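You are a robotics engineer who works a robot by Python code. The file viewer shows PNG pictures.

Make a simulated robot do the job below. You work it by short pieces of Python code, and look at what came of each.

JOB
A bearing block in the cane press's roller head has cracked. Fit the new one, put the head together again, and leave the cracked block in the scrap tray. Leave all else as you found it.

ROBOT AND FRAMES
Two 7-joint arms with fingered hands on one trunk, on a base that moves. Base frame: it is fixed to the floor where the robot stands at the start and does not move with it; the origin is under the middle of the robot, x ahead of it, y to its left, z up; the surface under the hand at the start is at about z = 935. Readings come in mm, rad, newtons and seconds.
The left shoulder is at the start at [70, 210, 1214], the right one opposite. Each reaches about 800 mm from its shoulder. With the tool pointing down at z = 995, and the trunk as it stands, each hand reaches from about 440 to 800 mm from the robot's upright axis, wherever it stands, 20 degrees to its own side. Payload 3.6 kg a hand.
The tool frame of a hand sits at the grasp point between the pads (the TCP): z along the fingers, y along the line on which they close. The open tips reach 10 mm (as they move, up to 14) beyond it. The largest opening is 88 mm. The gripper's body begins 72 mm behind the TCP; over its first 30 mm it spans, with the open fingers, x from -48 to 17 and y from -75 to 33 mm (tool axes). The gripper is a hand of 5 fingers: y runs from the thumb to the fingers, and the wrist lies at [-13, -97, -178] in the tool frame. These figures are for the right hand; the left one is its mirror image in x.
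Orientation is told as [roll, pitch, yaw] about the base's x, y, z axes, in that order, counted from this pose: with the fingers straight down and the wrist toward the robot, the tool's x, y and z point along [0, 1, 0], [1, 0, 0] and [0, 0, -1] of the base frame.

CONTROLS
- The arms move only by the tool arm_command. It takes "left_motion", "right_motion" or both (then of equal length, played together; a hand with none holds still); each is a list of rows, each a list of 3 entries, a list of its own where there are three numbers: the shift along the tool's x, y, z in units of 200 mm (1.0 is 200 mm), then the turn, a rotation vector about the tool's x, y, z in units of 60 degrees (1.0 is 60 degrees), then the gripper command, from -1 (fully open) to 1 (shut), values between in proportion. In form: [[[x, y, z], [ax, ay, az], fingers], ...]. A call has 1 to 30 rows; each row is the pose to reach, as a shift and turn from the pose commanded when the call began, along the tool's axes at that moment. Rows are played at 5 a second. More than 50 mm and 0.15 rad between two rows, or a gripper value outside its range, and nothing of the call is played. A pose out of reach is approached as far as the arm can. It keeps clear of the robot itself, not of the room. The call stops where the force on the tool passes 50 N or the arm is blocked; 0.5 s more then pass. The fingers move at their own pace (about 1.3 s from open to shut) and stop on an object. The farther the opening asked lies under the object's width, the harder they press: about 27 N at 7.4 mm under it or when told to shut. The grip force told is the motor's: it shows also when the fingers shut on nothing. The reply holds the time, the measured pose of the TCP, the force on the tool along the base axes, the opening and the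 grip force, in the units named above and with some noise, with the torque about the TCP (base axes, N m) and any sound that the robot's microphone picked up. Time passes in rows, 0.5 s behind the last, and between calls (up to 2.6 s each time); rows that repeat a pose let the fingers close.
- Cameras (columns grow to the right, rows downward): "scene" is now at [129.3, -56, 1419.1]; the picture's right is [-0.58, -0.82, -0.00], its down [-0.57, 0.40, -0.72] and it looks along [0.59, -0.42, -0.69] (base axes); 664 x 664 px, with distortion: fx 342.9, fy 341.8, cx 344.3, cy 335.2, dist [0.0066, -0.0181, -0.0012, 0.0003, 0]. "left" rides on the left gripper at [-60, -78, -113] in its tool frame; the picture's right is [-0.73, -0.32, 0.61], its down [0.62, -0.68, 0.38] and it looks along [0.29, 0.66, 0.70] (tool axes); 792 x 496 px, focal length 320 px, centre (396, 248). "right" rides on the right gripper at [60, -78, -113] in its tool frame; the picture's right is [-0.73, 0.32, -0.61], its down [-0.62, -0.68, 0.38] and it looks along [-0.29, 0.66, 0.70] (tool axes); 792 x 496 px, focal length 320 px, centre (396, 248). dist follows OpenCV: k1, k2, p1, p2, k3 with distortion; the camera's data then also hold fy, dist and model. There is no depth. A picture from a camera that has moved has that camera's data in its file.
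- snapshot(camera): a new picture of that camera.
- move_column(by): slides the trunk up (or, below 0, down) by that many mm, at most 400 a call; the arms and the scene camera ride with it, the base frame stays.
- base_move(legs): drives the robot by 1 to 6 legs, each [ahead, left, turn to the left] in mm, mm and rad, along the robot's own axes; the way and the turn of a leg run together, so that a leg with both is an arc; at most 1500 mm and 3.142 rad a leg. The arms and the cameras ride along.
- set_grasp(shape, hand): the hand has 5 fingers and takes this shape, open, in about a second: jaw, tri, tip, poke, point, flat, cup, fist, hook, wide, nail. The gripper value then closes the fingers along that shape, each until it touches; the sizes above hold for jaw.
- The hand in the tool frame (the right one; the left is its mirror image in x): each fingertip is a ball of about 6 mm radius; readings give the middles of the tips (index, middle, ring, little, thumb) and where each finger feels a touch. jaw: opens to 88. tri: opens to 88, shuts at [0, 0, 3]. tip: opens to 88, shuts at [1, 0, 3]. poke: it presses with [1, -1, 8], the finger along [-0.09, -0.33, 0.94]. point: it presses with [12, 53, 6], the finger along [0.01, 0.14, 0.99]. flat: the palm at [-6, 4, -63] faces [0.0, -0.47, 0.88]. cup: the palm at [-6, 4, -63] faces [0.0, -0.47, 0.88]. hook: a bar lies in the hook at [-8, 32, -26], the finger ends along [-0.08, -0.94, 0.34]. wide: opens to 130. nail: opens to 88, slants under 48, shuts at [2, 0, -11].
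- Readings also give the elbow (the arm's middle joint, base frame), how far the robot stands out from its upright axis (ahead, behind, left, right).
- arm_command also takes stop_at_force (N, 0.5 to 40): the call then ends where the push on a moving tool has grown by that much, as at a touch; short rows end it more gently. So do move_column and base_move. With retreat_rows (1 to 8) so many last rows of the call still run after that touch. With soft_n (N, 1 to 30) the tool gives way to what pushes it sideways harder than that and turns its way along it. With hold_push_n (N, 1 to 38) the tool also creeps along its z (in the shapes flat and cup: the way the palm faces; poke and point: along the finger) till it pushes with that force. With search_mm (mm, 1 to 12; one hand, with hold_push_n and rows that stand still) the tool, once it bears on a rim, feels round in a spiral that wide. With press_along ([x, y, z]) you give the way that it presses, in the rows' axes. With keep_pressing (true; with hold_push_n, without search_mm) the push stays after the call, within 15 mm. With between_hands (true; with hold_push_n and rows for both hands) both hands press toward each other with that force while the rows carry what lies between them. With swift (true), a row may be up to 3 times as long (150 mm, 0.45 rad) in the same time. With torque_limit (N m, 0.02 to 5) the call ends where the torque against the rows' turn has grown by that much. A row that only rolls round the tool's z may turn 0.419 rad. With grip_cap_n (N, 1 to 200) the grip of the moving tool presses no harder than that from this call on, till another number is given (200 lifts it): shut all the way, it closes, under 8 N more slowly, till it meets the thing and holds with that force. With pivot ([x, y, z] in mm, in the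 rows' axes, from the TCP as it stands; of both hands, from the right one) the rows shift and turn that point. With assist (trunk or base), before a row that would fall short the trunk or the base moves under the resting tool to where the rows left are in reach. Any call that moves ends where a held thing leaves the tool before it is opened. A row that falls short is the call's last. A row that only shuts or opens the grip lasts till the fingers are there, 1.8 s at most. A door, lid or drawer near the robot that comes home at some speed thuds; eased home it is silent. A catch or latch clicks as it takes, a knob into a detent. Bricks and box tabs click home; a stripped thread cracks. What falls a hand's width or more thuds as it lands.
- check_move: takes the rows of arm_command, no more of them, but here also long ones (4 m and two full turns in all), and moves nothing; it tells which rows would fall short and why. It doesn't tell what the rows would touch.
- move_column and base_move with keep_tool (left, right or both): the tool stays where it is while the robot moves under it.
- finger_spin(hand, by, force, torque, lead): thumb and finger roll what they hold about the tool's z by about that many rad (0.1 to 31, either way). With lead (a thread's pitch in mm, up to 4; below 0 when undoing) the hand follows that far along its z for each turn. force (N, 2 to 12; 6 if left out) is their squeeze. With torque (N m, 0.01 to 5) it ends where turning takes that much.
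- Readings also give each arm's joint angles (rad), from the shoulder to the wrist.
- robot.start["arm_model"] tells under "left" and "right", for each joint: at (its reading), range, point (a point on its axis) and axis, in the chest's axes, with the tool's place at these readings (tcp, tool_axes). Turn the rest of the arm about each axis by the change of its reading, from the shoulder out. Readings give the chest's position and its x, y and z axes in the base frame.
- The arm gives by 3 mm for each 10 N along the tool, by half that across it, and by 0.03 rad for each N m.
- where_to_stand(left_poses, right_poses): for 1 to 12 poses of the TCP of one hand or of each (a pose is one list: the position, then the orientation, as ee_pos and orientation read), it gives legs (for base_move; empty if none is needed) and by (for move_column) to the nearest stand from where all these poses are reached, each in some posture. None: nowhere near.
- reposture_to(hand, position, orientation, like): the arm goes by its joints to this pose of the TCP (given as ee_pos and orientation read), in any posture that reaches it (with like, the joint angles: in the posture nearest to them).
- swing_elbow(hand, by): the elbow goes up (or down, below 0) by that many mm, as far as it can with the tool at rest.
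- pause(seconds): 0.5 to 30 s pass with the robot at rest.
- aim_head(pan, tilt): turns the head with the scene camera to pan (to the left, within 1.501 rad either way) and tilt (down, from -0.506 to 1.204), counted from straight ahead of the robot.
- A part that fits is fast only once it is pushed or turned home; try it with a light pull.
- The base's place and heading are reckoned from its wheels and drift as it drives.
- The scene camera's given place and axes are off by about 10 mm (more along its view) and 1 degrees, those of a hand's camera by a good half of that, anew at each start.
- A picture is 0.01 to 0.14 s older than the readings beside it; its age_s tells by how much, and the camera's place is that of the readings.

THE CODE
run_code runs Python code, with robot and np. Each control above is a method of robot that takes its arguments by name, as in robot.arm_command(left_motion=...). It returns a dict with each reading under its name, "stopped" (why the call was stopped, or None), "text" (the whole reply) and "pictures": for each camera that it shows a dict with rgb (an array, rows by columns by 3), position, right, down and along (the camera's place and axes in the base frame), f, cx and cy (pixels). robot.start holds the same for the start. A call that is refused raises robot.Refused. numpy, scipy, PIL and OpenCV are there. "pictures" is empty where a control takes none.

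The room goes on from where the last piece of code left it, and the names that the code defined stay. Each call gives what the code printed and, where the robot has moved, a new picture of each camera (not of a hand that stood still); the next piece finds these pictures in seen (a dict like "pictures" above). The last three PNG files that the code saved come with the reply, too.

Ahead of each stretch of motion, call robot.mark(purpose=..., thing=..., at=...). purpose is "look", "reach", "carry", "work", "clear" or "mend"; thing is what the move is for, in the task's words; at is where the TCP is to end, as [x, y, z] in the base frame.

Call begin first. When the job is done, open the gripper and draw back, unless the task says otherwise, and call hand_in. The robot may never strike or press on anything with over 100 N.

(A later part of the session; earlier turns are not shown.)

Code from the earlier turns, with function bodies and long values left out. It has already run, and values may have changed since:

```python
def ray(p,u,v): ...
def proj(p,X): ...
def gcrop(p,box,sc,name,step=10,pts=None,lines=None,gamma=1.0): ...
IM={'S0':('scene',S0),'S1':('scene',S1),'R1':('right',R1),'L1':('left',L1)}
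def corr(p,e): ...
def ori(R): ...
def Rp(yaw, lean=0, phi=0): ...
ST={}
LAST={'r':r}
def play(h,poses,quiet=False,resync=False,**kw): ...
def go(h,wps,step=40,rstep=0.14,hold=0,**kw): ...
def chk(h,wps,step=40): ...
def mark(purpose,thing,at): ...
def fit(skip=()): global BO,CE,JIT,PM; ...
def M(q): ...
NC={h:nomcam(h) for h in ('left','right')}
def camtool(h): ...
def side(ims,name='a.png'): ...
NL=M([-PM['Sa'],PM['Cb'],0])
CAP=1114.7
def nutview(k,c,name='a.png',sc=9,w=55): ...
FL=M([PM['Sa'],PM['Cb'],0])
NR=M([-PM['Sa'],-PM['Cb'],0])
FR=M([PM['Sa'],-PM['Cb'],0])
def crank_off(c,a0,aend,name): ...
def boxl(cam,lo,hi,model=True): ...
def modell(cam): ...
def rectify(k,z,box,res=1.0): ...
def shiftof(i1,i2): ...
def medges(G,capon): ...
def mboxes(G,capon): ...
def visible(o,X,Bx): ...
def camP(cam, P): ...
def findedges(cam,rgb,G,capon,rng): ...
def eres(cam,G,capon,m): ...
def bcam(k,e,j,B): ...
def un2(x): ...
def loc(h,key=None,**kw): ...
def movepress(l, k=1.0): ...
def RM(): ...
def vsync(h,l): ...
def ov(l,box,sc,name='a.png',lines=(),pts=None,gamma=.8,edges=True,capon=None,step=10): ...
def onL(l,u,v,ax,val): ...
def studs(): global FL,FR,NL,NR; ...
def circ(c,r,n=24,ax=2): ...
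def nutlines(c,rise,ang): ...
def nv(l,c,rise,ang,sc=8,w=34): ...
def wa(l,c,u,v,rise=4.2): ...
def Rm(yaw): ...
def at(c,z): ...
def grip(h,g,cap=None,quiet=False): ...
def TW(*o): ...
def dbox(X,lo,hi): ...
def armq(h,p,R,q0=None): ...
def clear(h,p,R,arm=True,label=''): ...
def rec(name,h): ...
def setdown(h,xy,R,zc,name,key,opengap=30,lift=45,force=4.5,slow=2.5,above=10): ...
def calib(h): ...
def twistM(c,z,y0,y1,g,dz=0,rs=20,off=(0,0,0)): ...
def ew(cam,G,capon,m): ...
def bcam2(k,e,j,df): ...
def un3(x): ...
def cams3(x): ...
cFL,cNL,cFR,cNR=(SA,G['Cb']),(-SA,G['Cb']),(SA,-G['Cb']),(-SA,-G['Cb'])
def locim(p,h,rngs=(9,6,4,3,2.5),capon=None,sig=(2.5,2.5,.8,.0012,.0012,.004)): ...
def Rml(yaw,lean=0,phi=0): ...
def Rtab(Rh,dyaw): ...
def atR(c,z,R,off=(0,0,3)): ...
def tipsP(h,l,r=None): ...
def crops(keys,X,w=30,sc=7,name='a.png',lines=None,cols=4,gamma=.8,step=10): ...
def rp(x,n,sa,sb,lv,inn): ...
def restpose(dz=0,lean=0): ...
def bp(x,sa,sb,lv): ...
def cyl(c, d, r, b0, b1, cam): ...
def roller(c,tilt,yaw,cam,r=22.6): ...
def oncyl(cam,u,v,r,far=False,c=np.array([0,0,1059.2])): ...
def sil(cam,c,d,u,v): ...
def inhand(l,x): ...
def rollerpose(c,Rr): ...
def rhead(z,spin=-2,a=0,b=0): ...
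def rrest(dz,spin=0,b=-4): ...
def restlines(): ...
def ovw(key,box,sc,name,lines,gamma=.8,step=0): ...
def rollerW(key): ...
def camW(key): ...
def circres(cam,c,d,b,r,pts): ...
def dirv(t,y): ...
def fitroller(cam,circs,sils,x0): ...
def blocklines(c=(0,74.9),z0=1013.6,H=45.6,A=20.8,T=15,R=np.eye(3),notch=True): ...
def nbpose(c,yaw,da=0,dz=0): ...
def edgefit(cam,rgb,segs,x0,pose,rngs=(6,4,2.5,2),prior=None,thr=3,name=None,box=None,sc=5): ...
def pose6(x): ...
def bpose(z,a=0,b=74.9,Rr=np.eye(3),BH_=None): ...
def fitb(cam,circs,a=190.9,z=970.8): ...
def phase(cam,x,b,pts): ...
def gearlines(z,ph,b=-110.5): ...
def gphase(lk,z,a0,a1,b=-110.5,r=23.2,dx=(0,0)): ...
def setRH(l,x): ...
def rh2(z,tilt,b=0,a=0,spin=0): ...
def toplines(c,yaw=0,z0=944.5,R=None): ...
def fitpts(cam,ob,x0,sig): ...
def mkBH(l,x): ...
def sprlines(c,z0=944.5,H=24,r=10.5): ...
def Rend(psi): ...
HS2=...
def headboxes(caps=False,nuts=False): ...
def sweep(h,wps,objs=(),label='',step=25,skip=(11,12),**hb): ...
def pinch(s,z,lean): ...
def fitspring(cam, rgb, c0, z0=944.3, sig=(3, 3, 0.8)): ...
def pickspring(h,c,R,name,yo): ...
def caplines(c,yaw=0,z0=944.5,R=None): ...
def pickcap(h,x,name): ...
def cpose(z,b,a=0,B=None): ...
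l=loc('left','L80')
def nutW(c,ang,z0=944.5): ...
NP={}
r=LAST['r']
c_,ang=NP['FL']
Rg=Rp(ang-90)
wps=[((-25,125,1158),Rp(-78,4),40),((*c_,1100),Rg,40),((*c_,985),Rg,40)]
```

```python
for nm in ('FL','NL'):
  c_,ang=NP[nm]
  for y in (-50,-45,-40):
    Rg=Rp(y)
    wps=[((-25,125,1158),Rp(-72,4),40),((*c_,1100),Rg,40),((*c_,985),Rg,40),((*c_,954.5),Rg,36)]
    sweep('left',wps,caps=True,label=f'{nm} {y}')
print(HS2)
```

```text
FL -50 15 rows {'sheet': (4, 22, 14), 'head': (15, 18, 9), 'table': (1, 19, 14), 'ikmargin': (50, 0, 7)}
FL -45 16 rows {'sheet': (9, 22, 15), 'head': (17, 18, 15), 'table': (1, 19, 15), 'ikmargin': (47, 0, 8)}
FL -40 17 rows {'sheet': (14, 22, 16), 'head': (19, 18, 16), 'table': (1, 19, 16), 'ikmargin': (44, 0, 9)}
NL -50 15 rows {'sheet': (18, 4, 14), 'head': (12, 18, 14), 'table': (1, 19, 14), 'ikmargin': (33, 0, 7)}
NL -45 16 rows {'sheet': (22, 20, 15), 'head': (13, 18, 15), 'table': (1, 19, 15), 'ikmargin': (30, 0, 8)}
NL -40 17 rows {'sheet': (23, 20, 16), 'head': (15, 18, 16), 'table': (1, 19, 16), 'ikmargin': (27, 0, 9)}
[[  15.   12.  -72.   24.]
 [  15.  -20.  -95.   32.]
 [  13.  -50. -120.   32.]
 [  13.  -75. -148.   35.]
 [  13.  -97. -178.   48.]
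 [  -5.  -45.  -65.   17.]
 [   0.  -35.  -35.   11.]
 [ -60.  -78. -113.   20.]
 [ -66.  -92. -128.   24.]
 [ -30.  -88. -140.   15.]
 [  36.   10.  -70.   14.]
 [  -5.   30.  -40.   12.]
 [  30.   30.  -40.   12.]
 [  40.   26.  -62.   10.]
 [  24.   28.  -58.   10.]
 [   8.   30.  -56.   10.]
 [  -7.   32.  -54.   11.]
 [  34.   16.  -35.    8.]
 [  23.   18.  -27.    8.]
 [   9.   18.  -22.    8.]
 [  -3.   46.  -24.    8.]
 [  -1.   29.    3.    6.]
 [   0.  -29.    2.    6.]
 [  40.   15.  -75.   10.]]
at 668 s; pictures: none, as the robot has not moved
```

```python
c_,ang=NP['FL'];Rg=Rp(-44)
mark('reach','far-left wing nut',[*c_,954.5])
r=go('left',[((-25,125,1158),Rp(-72,4),38),((*c_,1100),Rg,36),((*c_,982),Rg,34)],step=36)
IM['L81']=('left',robot.snapshot(camera='left')['pictures']['left'])
cw=camW('L81');u,v=proj(cw,[*c_,955])[0]
ovw('L81',(u-80,v-80,u+80,v+80),6,'a.png',nutW(c_,ang),step=10)
```

```text
t=671.0 left P=[-41.52 147.46 980.  ] ori=[ -0.29  -0.29 -44.23] F=[-0.11 -0.66 -0.6 ] T=[-0.03  0.01  0.  ] gap=34.7 gf=0.1 stop=None | cam P=[-41.12 149.03 980.76] cmd=[-41.74 148.66 982.  ]
   > left joints allow a turn about the tool's z of: [0.0, -1.396]
at 671 s; pictures: scene, left, a.png
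```

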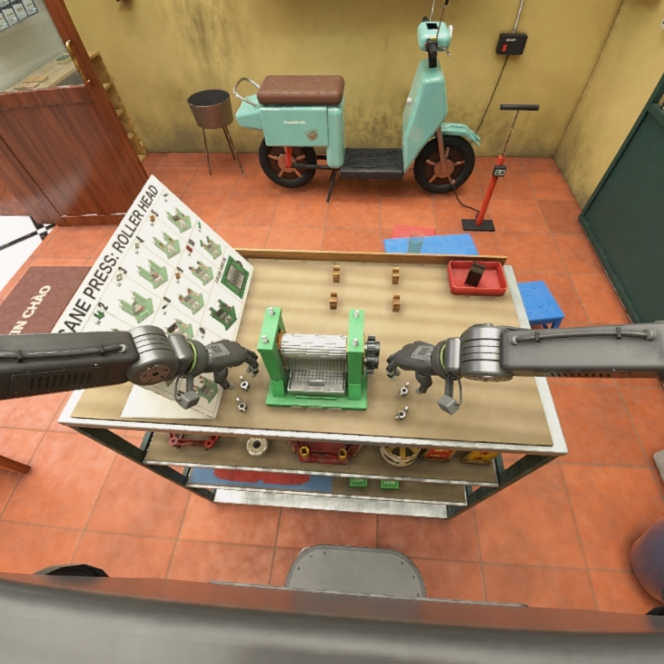

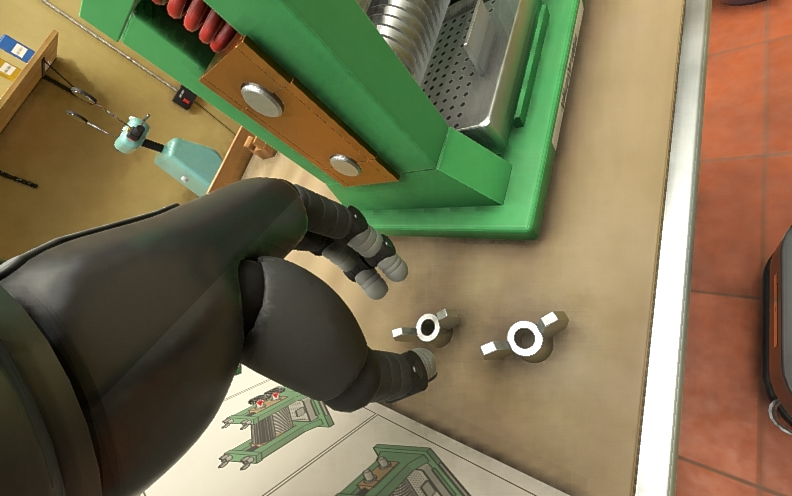

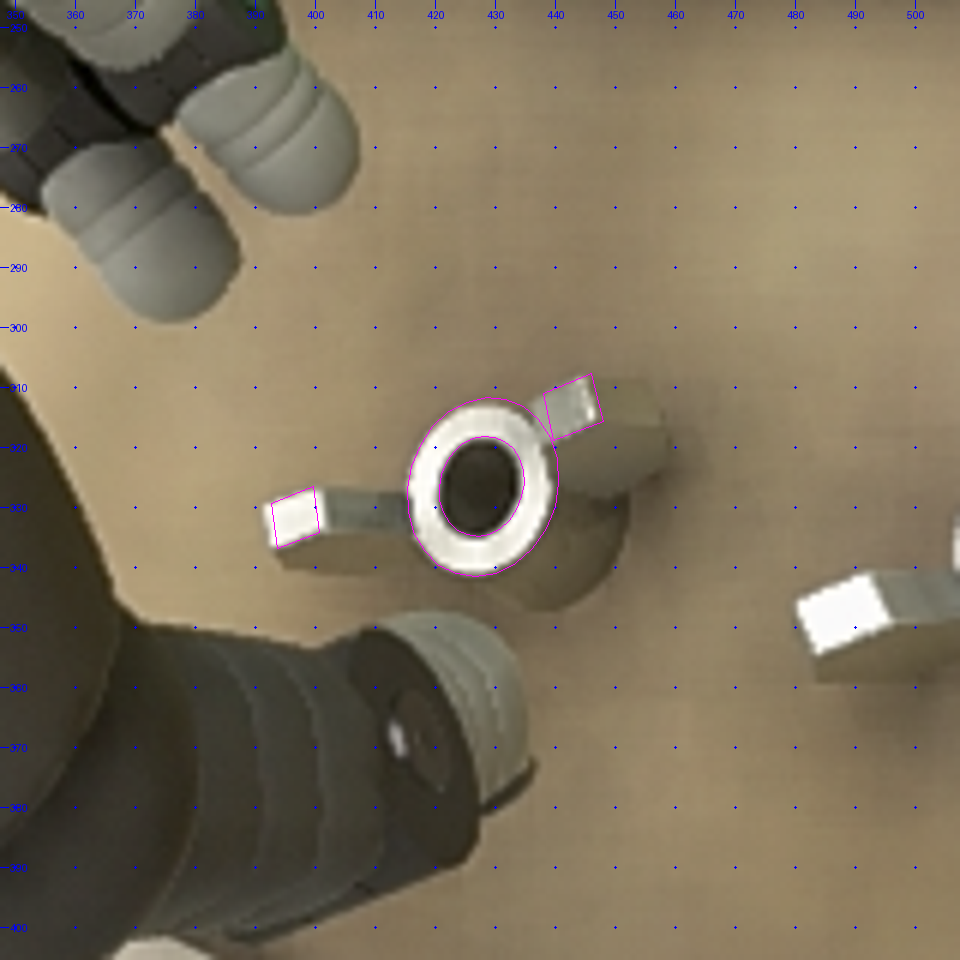

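```python
def picknut(h,c,R,name,zg=954.6,cap=12):
    p_,R_=camtool(h);ST[h]['p']=p_;ST[h]['R']=R_
    pg=np.array([c[0],c[1],zg])-R@np.array([0,1.0,0]);mark('reach',name,pg)
    r=go(h,[(pg+[0,0,12],R,32),(pg,R,28)],step=6,stop_at_force=5)
    if r['stopped']: return r
    return grip(h,5,cap)
r=picknut('left',c_+[-0.1,0.1],Rg,'far-left wing nut')
IM['L82']=('left',robot.snapshot(camera='left')['pictures']['left'])
cw=camW('L82');u,v=proj(cw,[*c_,955])[0]
ovw('L82',(u-60,v-60,u+60,v+60),8,'a.png',nutW(c_,ang),step=10)
```

```text
t=672.7 left P=[-42.06 149.49 955.9 ] ori=[  0.29  -0.17 -44.23] F=[0.48 0.47 0.2 ] T=[0.01 0.   0.02] gap=28.3 gf=0.1 stop=None | cam P=[-43.05 148.91 955.25] cmd=[-42.56 149.46 954.6 ]
   > left joints allow a turn about the tool's z of: [0.0, -1.396]
t=673.9 left P=[-42.02 149.71 955.9 ] ori=[  0.23  -0.17 -44.17] F=[ 0.19 -0.26  0.4 ] T=[ 0.03 -0.02 -0.04] gap=9.9 gf=11.8 stop=None | cam P=[-43.07 149.08 955.25] cmd=[-42.56 149.46 954.6 ]
   > left_mean force: [0.18, -0.19, 0.16]
   > left_touch: [[-3.6, 6.3, 4.3], [3.9, 6.6, 6.3], -, -, [-0.2, -6.8, 2.6]]
   > right_mean force: [0.14, -0.23, 0.29]
   > left joints allow a turn about the tool's z of: [0.0, -1.396]
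[[-7.2, 9.1, 2.2], [6.8, 9.1, 2.9], [21.7, -6.0, -49.0], [31.1, -7.3, -53.2], [0.1, -11.5, 1.8]]
at 674 s; pictures: scene, left, a.png
```

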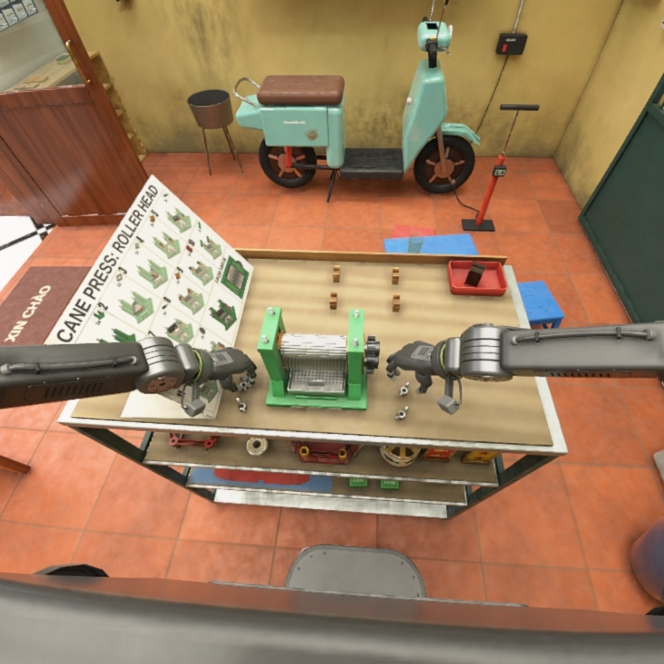

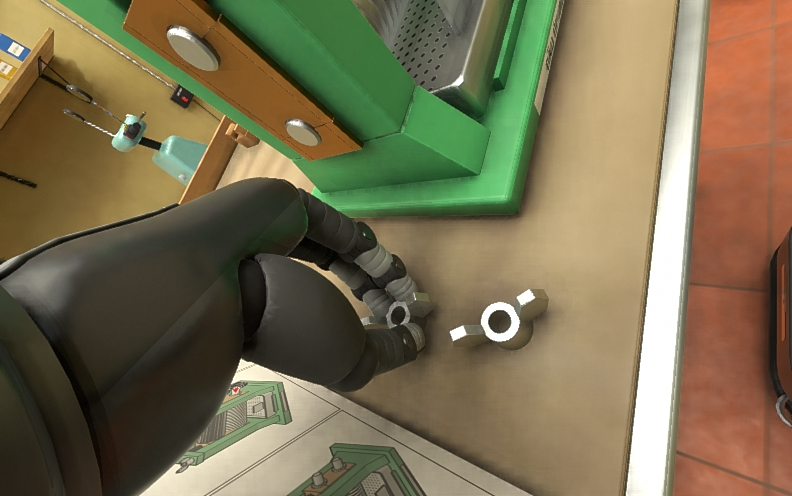

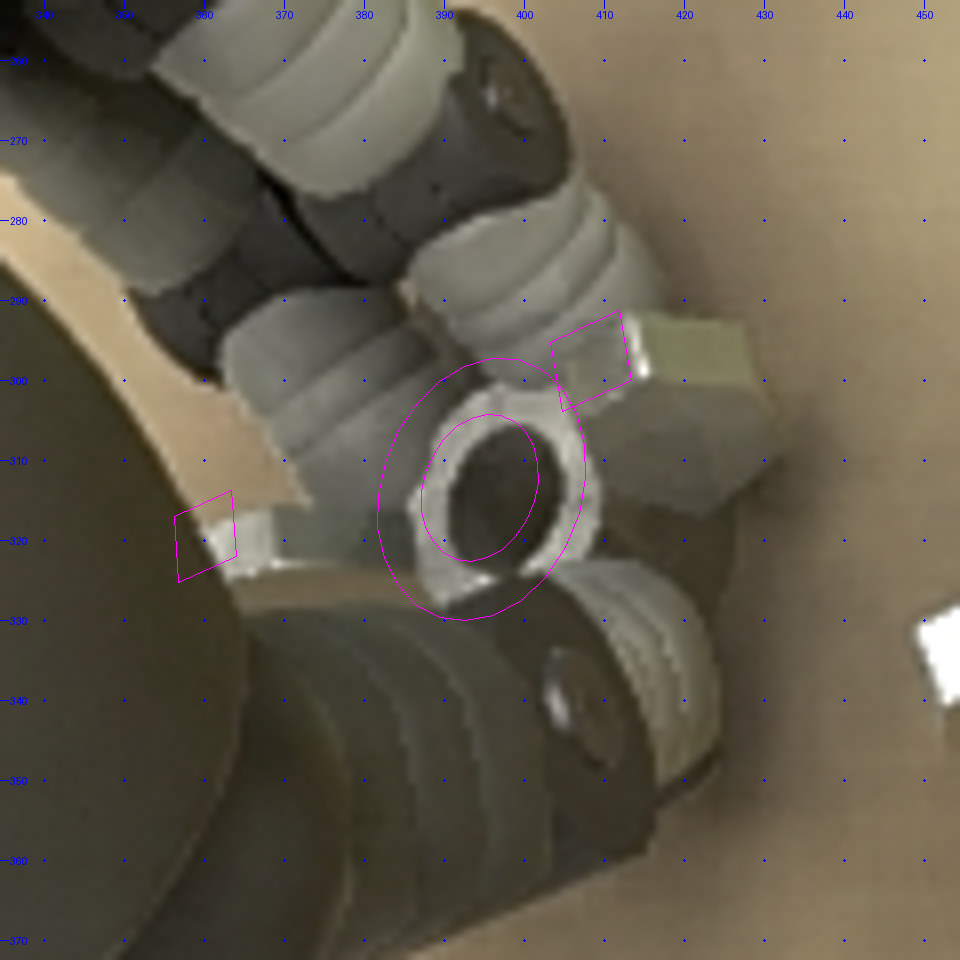

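```python
Y0=62
p0=ST['left']['p'].copy()
wps=[(p0+[0,0,60],None,None),((-36,142,1105),Rp(-30),None),((-15,118,1160),Rp(10),None),(at(cFL,1157),Rm(Y0-6),None),(at(cFL,1147),Rm(Y0),None)]
sweep('left',wps,caps=True,label='carry');chk('left',wps)
```

```text
carry 25 rows {'sheet': (16, 22, 0), 'head': (19, 18, 0), 'table': (13, 19, 0), 'ikmargin': (3, 0, 18)}
every row is in reach
left fingertips at the last pose, as now bent (base frame): [[570.0, -121.0, 1145.0], [560.0, -111.0, 1145.0], [540.0, -112.0, 1196.0], [533.0, -106.0, 1201.0], [551.0, -130.0, 1146.0]]
at 674 s; pictures: scene
```

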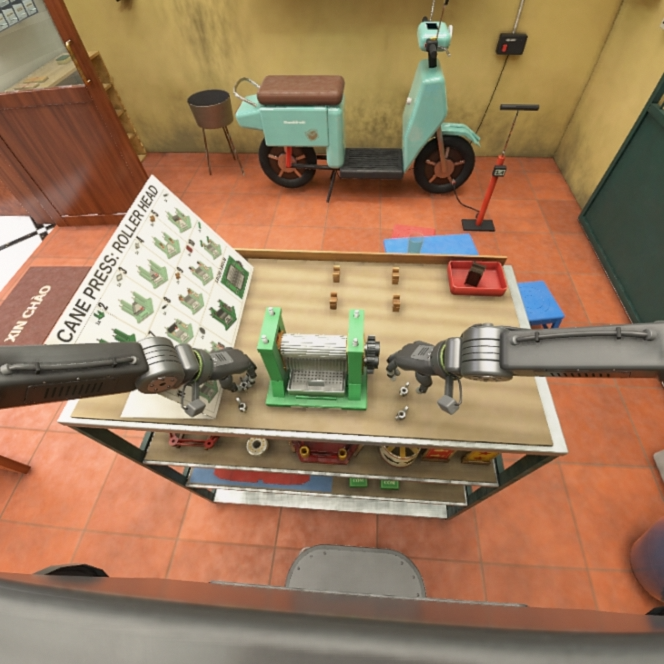

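```python
mark('carry','far-left wing nut',at(cFL,CAP+15))
wps=[(p0+[0,0,60],None,None),((-36,142,1105),Rp(-30),None),((-15,118,1160),Rp(10),None),(at(cFL,1157),Rm(Y0-6),None),(at(cFL,1147),Rm(Y0),None)]
r=go('left',wps,step=36)
l=loc('left','L83')
u,v=proj(l['cam'],[*cFL,1140])[0]
def nutH(x):
    R,t=pose6(x);return [[R@np.array(q)+t for q in ln] for ln in nutW((0,0),0,0)]
ov(l,(u-55,v-55,u+55,v+55),9,'a.png',lines=[circ([*cFL,1128.7],2.8),circ([*cFL,1127.5],4),circ([*cFL,CAP],4)],edges=True)
print(r['left_fingertips'])
```

```text
t=678.9 left P=[  19.82   69.23 1147.8 ] ori=[-0.17 -0.06 62.63] F=[0.2  0.38 0.5 ] T=[-0.01  0.02  0.01] gap=9.0 gf=12.1 stop=None | cam P=[  18.4    71.01 1147.27] cmd=[  20.87   71.29 1147.  ]
   > left_touch: [[-5.5, 4.1, 3.3], [7.0, 6.1, 3.0], -, -, [1.1, -5.3, 1.7]]
   > left joints allow a turn about the tool's z of: [1.571, -0.698]
loc left: tool in head frame [  28.53   73.52 1147.62] ori [-0.01  0.02 62.08] corr [ 0.84 -1.13  0.36] [-0.01  0.03 -0.13] n=205 med=0.91 sd=[0.4  0.37 0.39]
[[-8.7, 6.7, 2.8], [8.6, 8.8, 2.7], [21.5, -3.4, -55.1], [31.2, -4.4, -59.5], [0.8, -10.0, 2.6]]
at 679 s; pictures: scene, left, a.png
```

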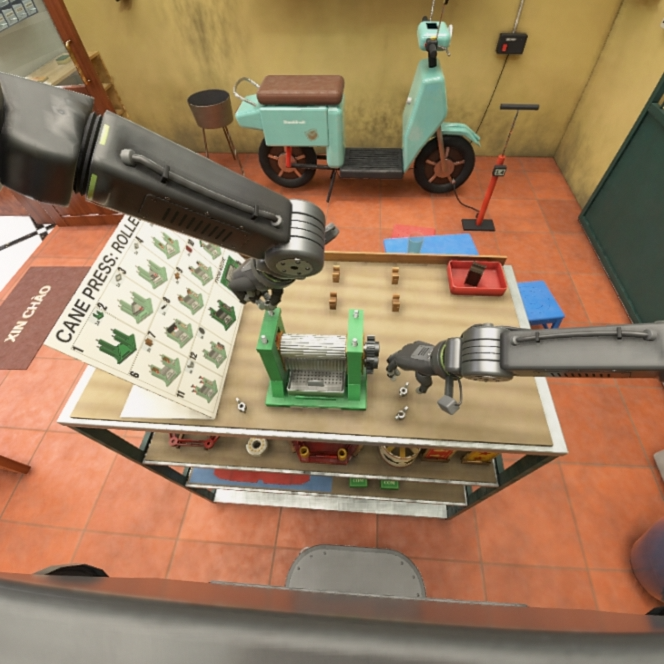

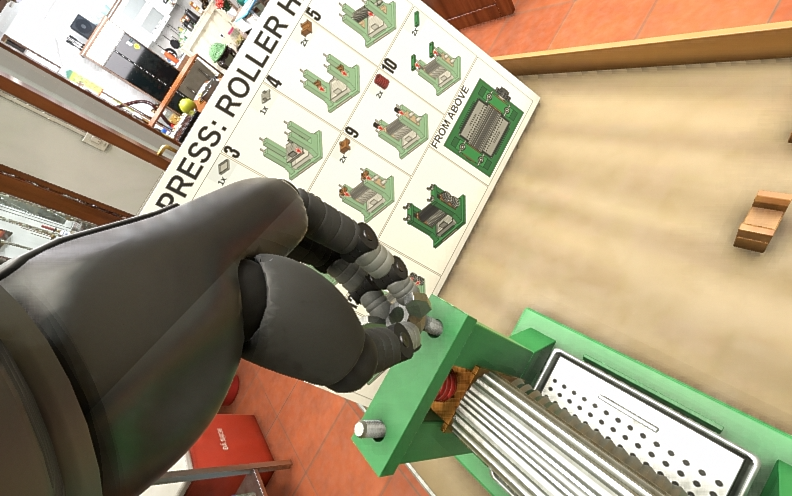

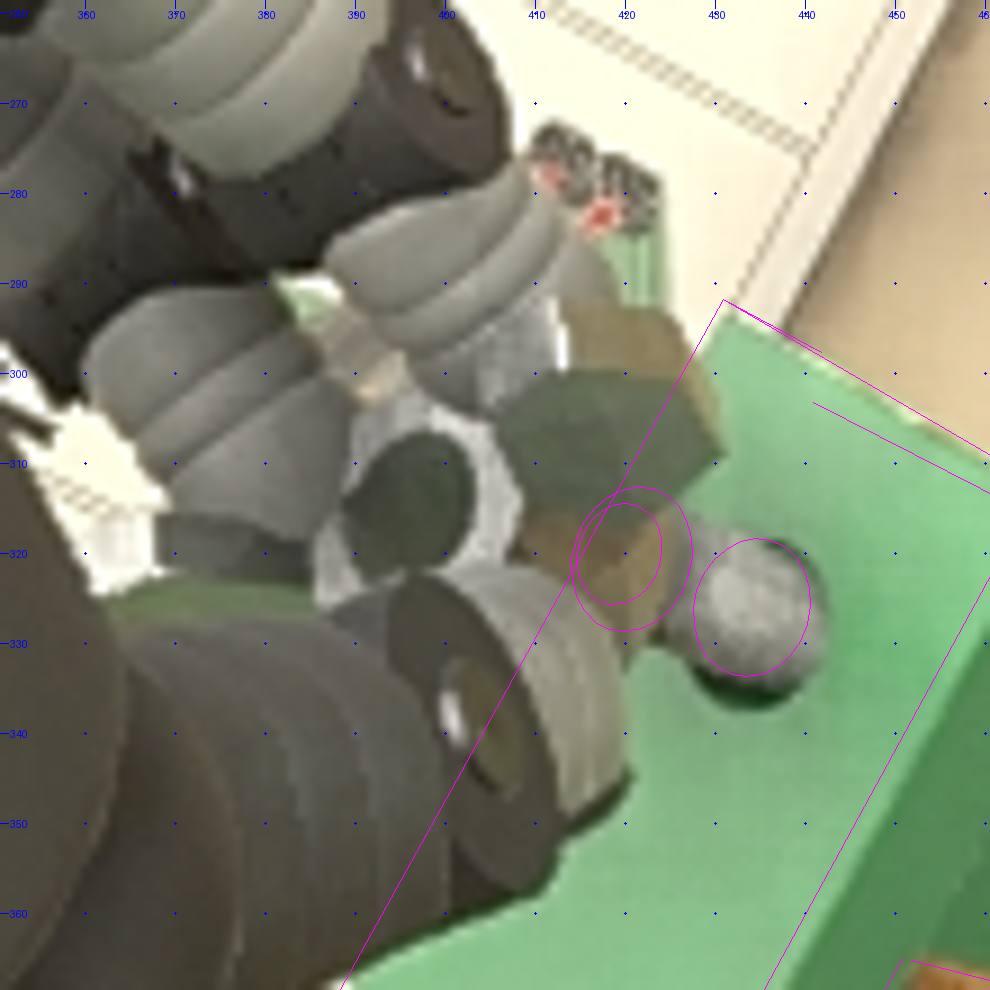

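```python
def intool(h,u,v,z):
    n=corr(NC[h],CE[h]);o,d=ray(n,u,v);return o+d*(z-o[2])/d[2]
for z in(-1,0,1): print(intool('left',396.3,314.5,z))
print('wings',intool('left',408,297,-8),intool('left',363.5,320,-8))
print('stud base',onL(l,434.8,326.5,2,CAP))
u,v=proj(l['cam'],[*cNL,1120])[0]
a=ov(l,(u-35,v-35,u+35,v+55),8,None,lines=[circ([*cNL,1128.7],2.8),circ([*cNL,1127.5],4),circ([*cNL,CAP],4)],edges=True)
b=ov(l,(380,280,600,490),3.4,None,step=0)
side([a,b])
```

```text
[-0.49 -0.37 -1.  ]
[ 0.05  0.29 -0.  ]
[0.58 0.94 1.  ]
wings [-12.47  -1.62  -8.  ] [12.4  3.4 -8. ]
stud base [  30.01   74.27 1114.7 ]
at 679 s; pictures: a.png
```

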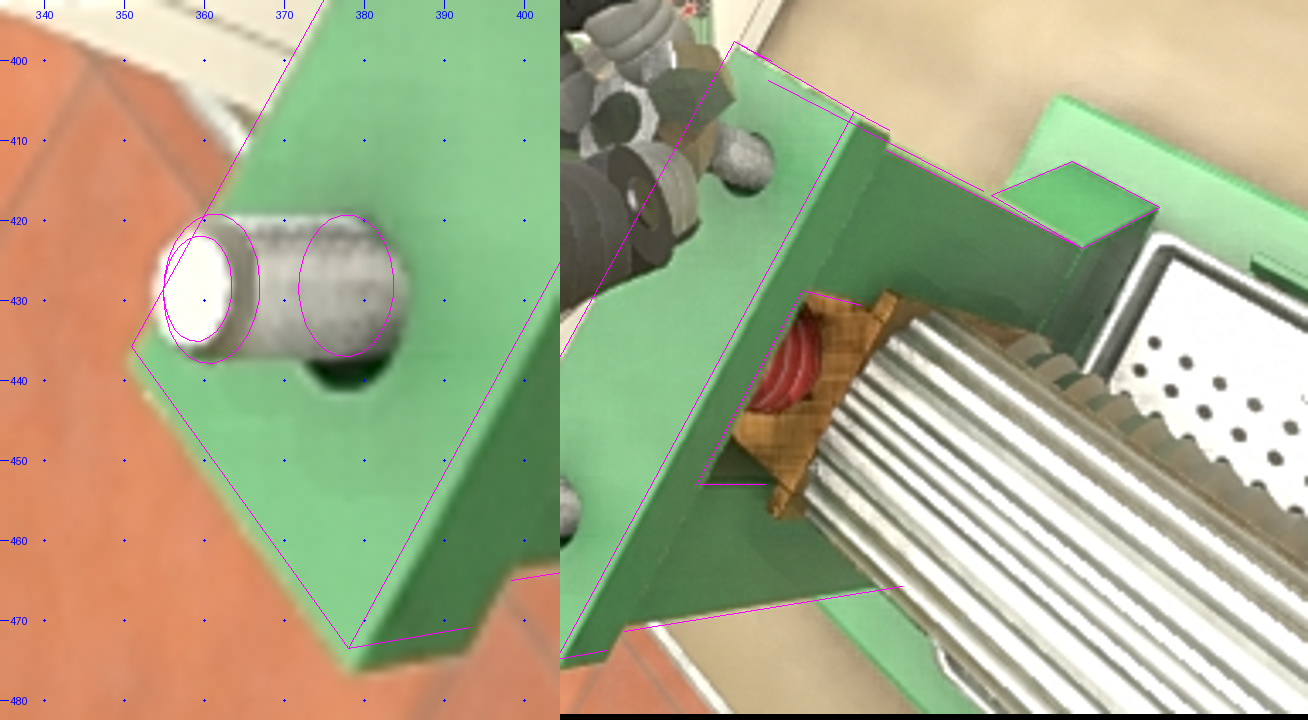

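```python
vsync('left',l)
OFF=np.array([0.05,0.3,0]);cc=(30.0,74.65)
Rr=Rm(Y0)
r=go('left',[(at(cc,1143)-Rr@OFF,Rr,None),(at(cc,1139)-Rr@OFF,Rr,None),(at(cc,CAP+12.5)-Rr@OFF,Rr,None)],step=2.2,stop_at_force=4.5)
print(r['text'][:900])
l=loc('left','L84')
u,v=proj(l['cam'],[*cFL,1130])[0]
ov(l,(u-55,v-55,u+55,v+55),9,'a.png',lines=[circ([*cFL,1128.7],2.8),circ([*cFL,CAP],4)],edges=True)
```

```text
t=681.7 left P=[  20.04   70.88 1132.5 ] ori=[ 0.   -0.11 62.57] F=[ 1.12 -0.91  0.7 ] T=[ 0.06  0.01 -0.02] gap=9.9 gf=11.9 stop=stopped in row 11 (left hand): the force on the tool changed by as much as was asked; the commanded pose now lies on the row's line, as far along as the tool got | cam P=[  19.85   71.38 1131.69] cmd=[  19.95   71.13 1132.1 ]
   > left_touch: [[-4.0, 4.6, 2.9], [5.7, 6.0, 6.3], -, -, [0.5, -7.0, 2.4]]
   > left joints allow a turn about the tool's z of: [1.571, -0.698]
   > stopped in row 11 (left hand): the force on the tool changed by as much as was asked; the commanded pose now lies on the row's line, as far along as the tool got
t: 681.7
left_ee_pos: [560.4, -121.6, 1132.5]
left_orientation: [0.0, -0.002, 0.788]
left_force: [0.8, -1.2, 0.7]
left_ft_torque: [0.06, -0.01, -0.02]
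left_finger_gap: 9.9
left_gripper_force: 11.9
left_shape: tri
left_fingertips: [[-5.8, 7.1, 2.9], [8.3, 8.7, 1.6], [21.5, -3.4, -55.1], [31.2, -4.4, -59.5], [1.6, -11.7, 2.6]]
left_touch: [[-4.0, 4.6, 2.9], [5.7, 6.0, 6.3], -, -, [0.5, -7.0, 2.4]]
left_joint angles: [1.977, 0.323, -2.405, 1.829, 1.382, -1.335, 2.55]
left_elbow: [443.9, 38.6, 1500.8]
right_ee_pos: [429.1, -344.9, 991.9]
right_orientation: [0.003, -0.001, 0.658]
right_force: [-1.1, 0.3, 0.8]
right_ft_torque: [-0.03, 0.01, 0.03]
right_finger_gap: 40.4
right_gripper_force: 0.2
right_shape: tri
right_fingertips: [[7.4, 25.6, 3.4], [-6.8, 26.3, 4.4], [-21.2, -5.6, -46.5], [-30.0, -7.0, -51.5], [0.1, -27.1, 1.4]]
right_joint angles: [1.319, 0.726, -2.028, 1.843, 0.742, -0.456, 0.
loc left: tool in head frame [  30.63   75.69 1131.43] ori [ 0.03  0.09 61.81] corr [ 1.16  0.71 -0.18] [-0.06  0.04 -0.35] n=170 med=0.96 sd=[0.39 0.39 0.4 ]
at 682 s; pictures: scene, left, a.png
```

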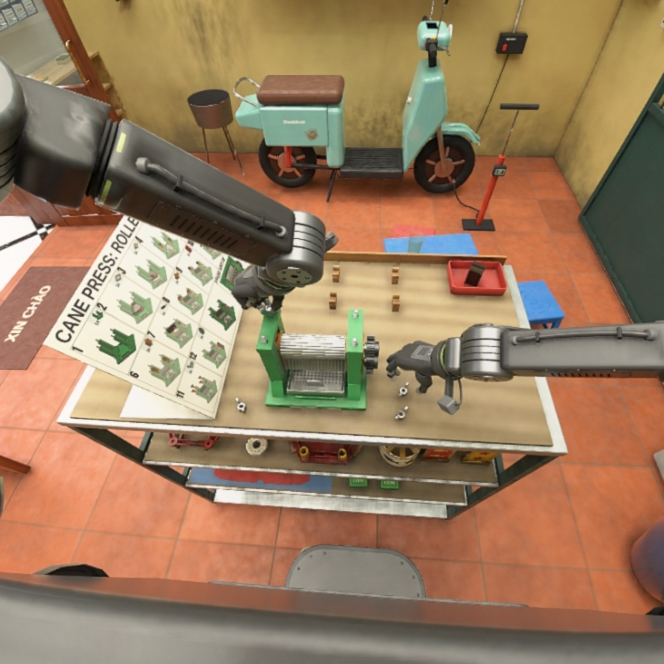

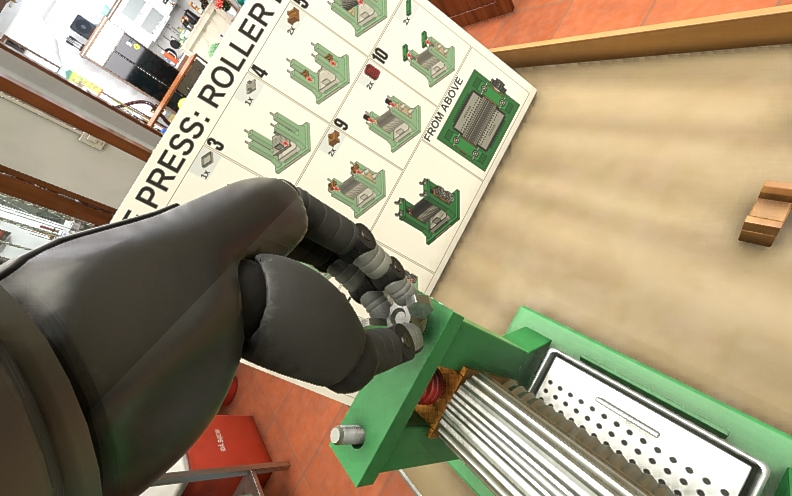

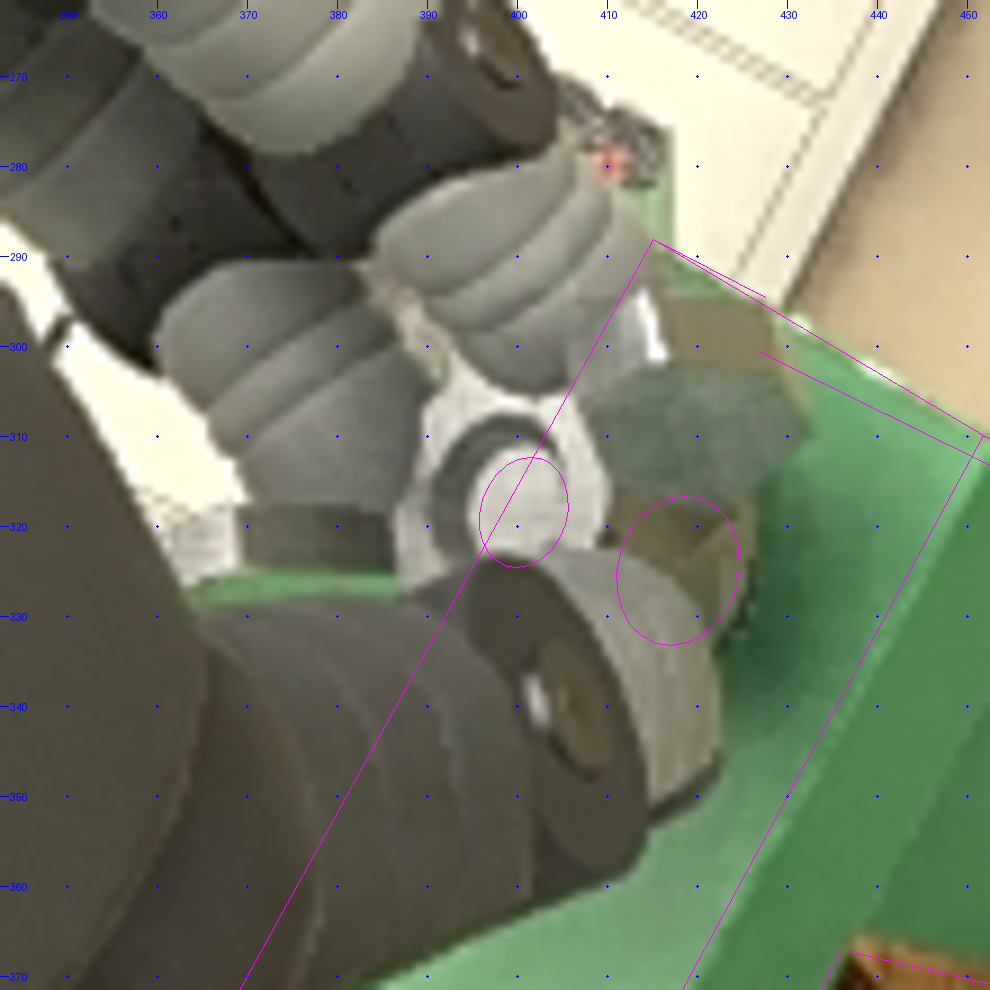

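```python
def twistP(p0,p1,y0,y1,g0,g1=None,rs=21,ease=True):
    n=int(np.ceil(abs(y1-y0)/rs))+(1 if ease else 0); w=np.ones(n)
    if ease: w[0]=w[-1]=.5
    ts=np.cumsum(w)/w.sum();g1=g0 if g1 is None else g1
    return [(p0+(p1-p0)*t,Rm(y0+(y1-y0)*t),g0+(g1-g0)*t) for t in ts]
def yawM(h): 
    return np.degrees(ori(RM().T@ST[h]['R']))[2]
mark('work','far-left wing nut',at(cFL,CAP+14.5))
p0=ST['left']['p'].copy();y0=yawM('left');print(p0,y0)
pa=p0+[0,0,-1.5]
ps=[(pa,Rm(y0),5)]+twistP(pa,at(cFL,pa[2]-0.8),y0,-120,5)
r=play('left',ps,torque_limit=0.3)
print(r['left_fingertips'])
l=loc('left','L85')
u,v=proj(l['cam'],[*cFL,1130])[0]
ov(l,(u-55,v-55,u+55,v+55),9,'a.png',lines=[circ([*cFL,1128.7],2.8),circ([*cFL,CAP],4)],edges=True)
```

```text
[  19.95   71.13 1132.1 ] 62.159717394531
t=684.6 left P=[  19.63   71.17 1132.1 ] ori=[   0.23   -0.23 -119.4 ] F=[-1.29 -1.24  3.1 ] T=[-0.03 -0.01  0.06] gap=8.1 gf=12.2 stop=None | cam P=[  21.2    72.08 1131.35] cmd=[  20.87   71.29 1129.8 ]
   > left_touch: [[-5.9, 5.0, 4.4], [3.6, 7.0, 7.3], -, -, [-0.4, -7.7, 1.1]]
   > left joints allow a turn about the tool's z of: [0.524, -1.047]
[[-7.4, 6.8, 2.9], [6.8, 9.1, 2.6], [21.5, -3.4, -55.1], [31.2, -4.4, -59.5], [0.8, -10.2, 2.3]]
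loc left: tool in head frame [  30.75   75.75 1131.4 ] ori [   0.26   -0.21 -119.83] corr [ 0.42  0.2  -0.05] [-0.06 -0.04 -0.05] n=283 med=0.50 sd=[0.27 0.27 0.33]
at 685 s; pictures: scene, left, a.png
```

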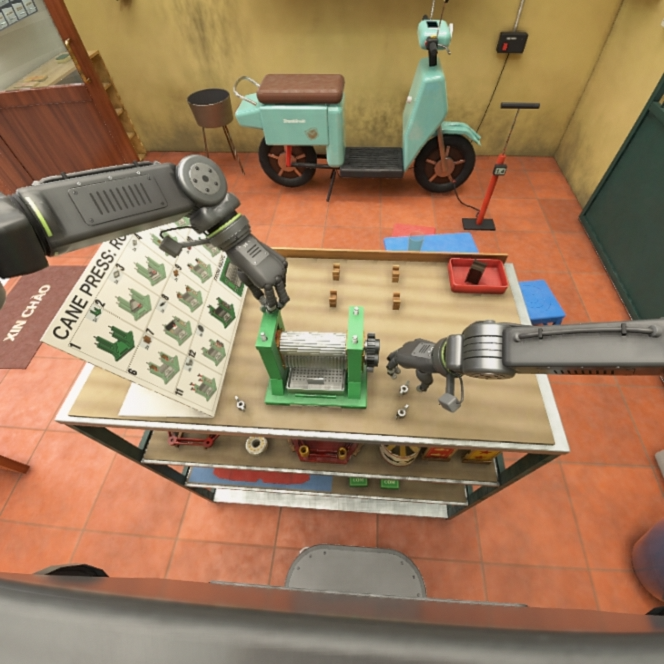

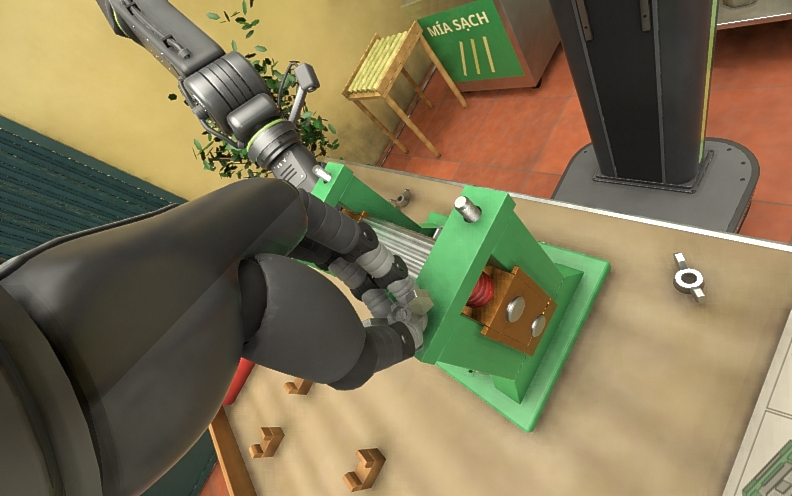

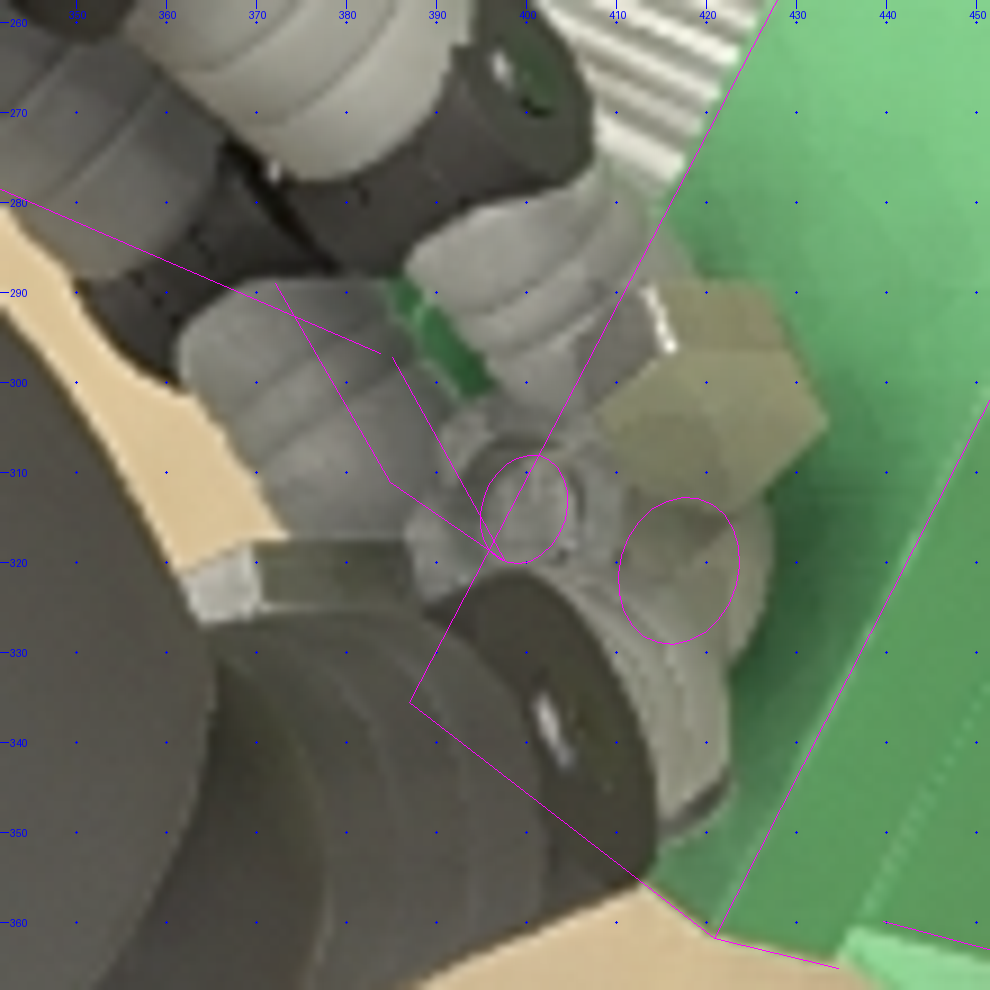

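```python
def cycle(h,c,z,ya,yb,push=1.0,tl=0.25,cap=12,og=46,off=(0,0,0),quiet=True):
    p0=ST[h]['p'].copy();y0=yawM(h);R0_=ST[h]['R'].copy()
    pz=at(c,z)-Rm(ya)@np.array(off,float)
    back=twistP(p0,pz,y0,ya,og)
    back[-1]=(back[-1][0],back[-1][1],30);back[-2]=(back[-2][0],back[-2][1],40)
    tw=twistP(pz,at(c,z-push-abs(ya-yb)/360*1.25)-Rm(yb)@np.array(off,float),ya,yb,5)
    ps=[(p0,R0_,og)]+back+[(pz,Rm(ya),5)]+tw
    r=play(h,ps,torque_limit=tl,grip_cap_n=cap,quiet=True)
    print('t',r['t'],'z',round(r[h+'_ee_pos'][2],1),'yaw',round(yawM(h)),'F',r[h+'_force'],'T',r[h+'_ft_torque'],'gap',r[h+'_finger_gap'],r['stopped'],[x for x in r['text'].split('\n') if 'sound' in x or 'hear' in x])
    return r
mark('work','far-left wing nut',at(cFL,CAP+13))
for k in range(2):
    r=cycle('left',cFL,1128.7-0.62*k,56,-124)
    if r['stopped']: break
l=loc('left','L86')
u,v=proj(l['cam'],[*cFL,1130])[0]
ov(l,(u-55,v-55,u+55,v+55),9,'a.png',lines=[circ([*cFL,1128.7],2.8),circ([*cFL,CAP],4)],edges=True)
```

```text
t 692.2 z 1127.8 yaw -124 F [-1.4, 1.0, 2.0] T [-0.03, 0.0, 0.02] gap 12.3 None []
t 699.8 z 1126.6 yaw -124 F [-0.2, 2.0, 1.0] T [0.05, -0.02, 0.02] gap 11.8 None []
loc left: tool in head frame [  31.47   76.95 1126.39] ori [   0.23    0.19 -124.22] corr [-0.19  1.52 -0.5 ] [-0.06 -0.01 -0.05] n=263 med=0.31 sd=[0.26 0.27 0.33]
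at 700 s; pictures: scene, left, a.png
```

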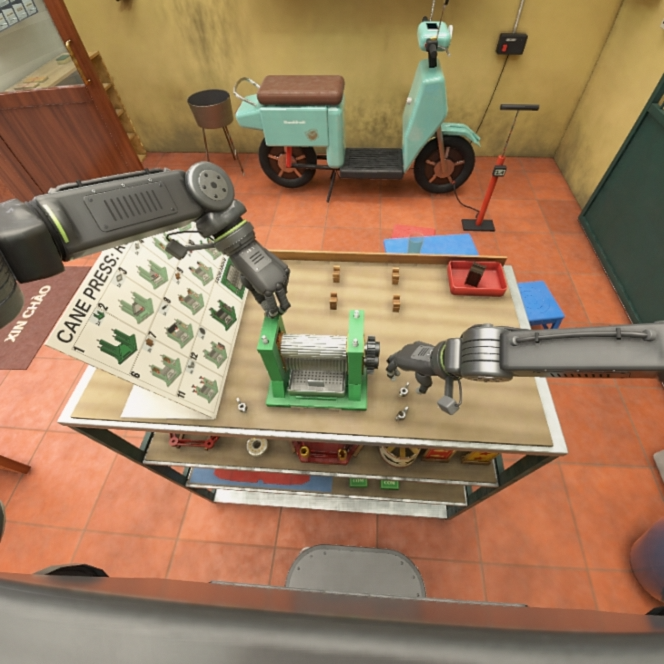

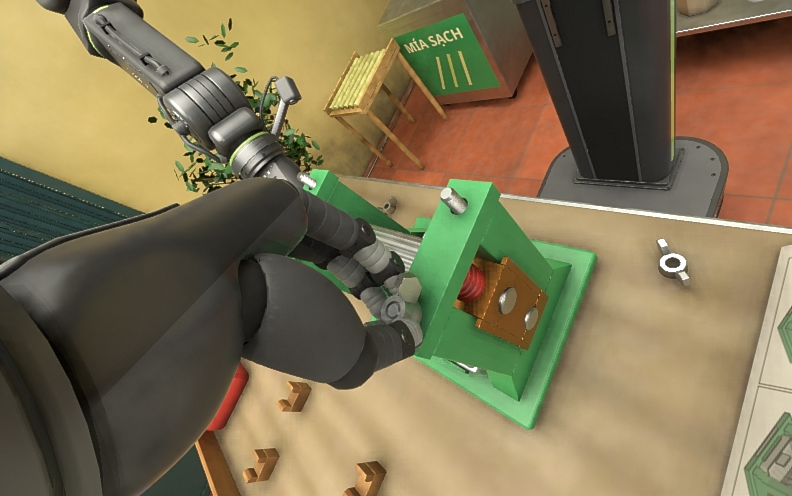

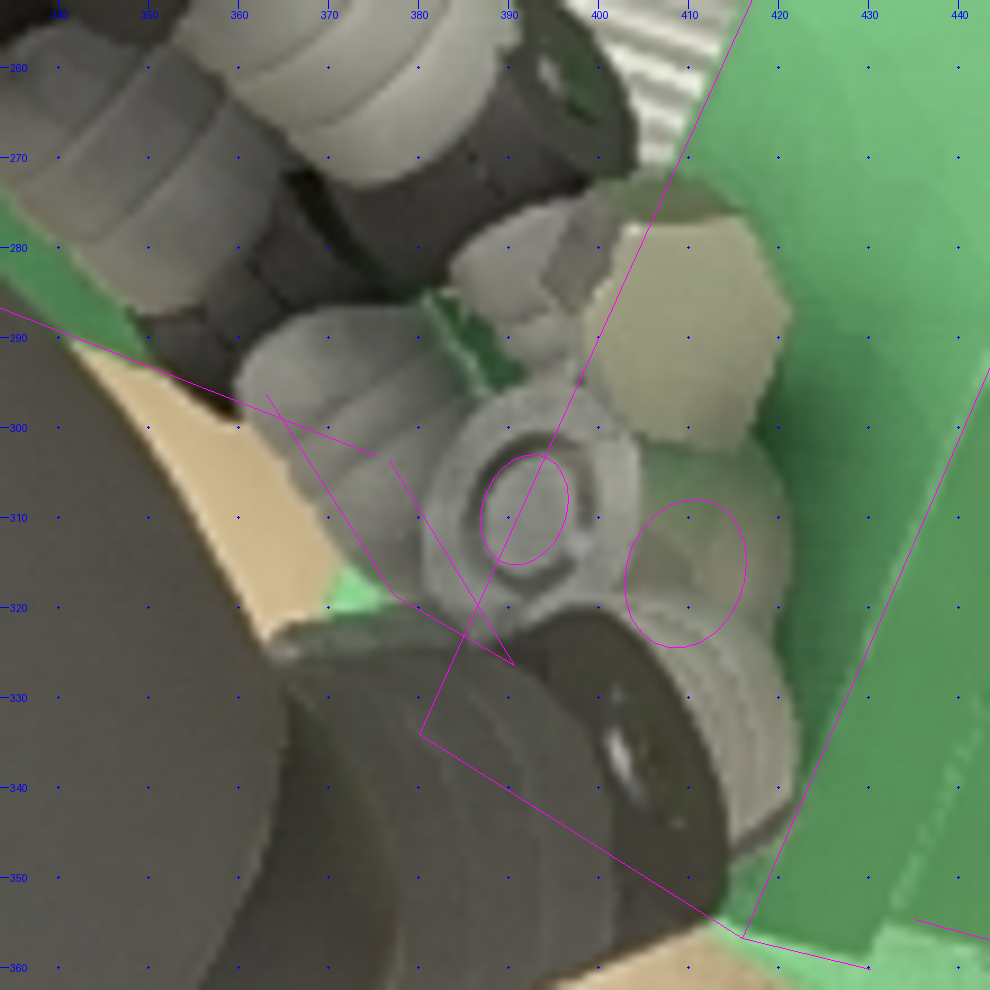

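```python
print(intool('left',398.5,281,-10.4))
mark('work','far-left wing nut',at(cFL,CAP+11.3))
for k,z in enumerate((1127.0,1126.7,1126.5,1126.4)):
    r=cycle('left',(29.6,74.3),z,62,-122,push=-0.1,tl=0.25)
    if r['stopped']: break
l=loc('left','L87')
u,v=proj(l['cam'],[*cFL,1130])[0]
ov(l,(u-55,v-55,u+55,v+55),9,'a.png',lines=[circ([*cFL,1128.7],2.8),circ([*cFL,CAP+11.6],7.5)],edges=True)
```

```text
[-12.54   6.26 -10.4 ]
t 707.6 z 1126.3 yaw -122 F [0.0, 1.4, -0.1] T [0.05, 0.0, 0.03] gap 8.9 None []
t 715.0 z 1126.0 yaw -122 F [1.7, 1.4, 0.0] T [0.04, -0.02, 0.0] gap 11.6 None []
t 722.9 z 1127.6 yaw -122 F [1.6, 2.7, 1.4] T [-0.02, 0.03, 0.03] gap 13.1 None []
t 730.4 z 1125.7 yaw -122 F [0.6, 3.7, 0.1] T [0.01, 0.0, 0.02] gap 12.1 None []
loc left: tool in head frame [  31.01   76.51 1125.52] ori [   0.56    0.09 -121.76] corr [ 0.26  2.18 -0.05] [-0.06  0.02 -0.01] n=264 med=0.32 sd=[0.27 0.28 0.35]
at 730 s; pictures: scene, a.png
```

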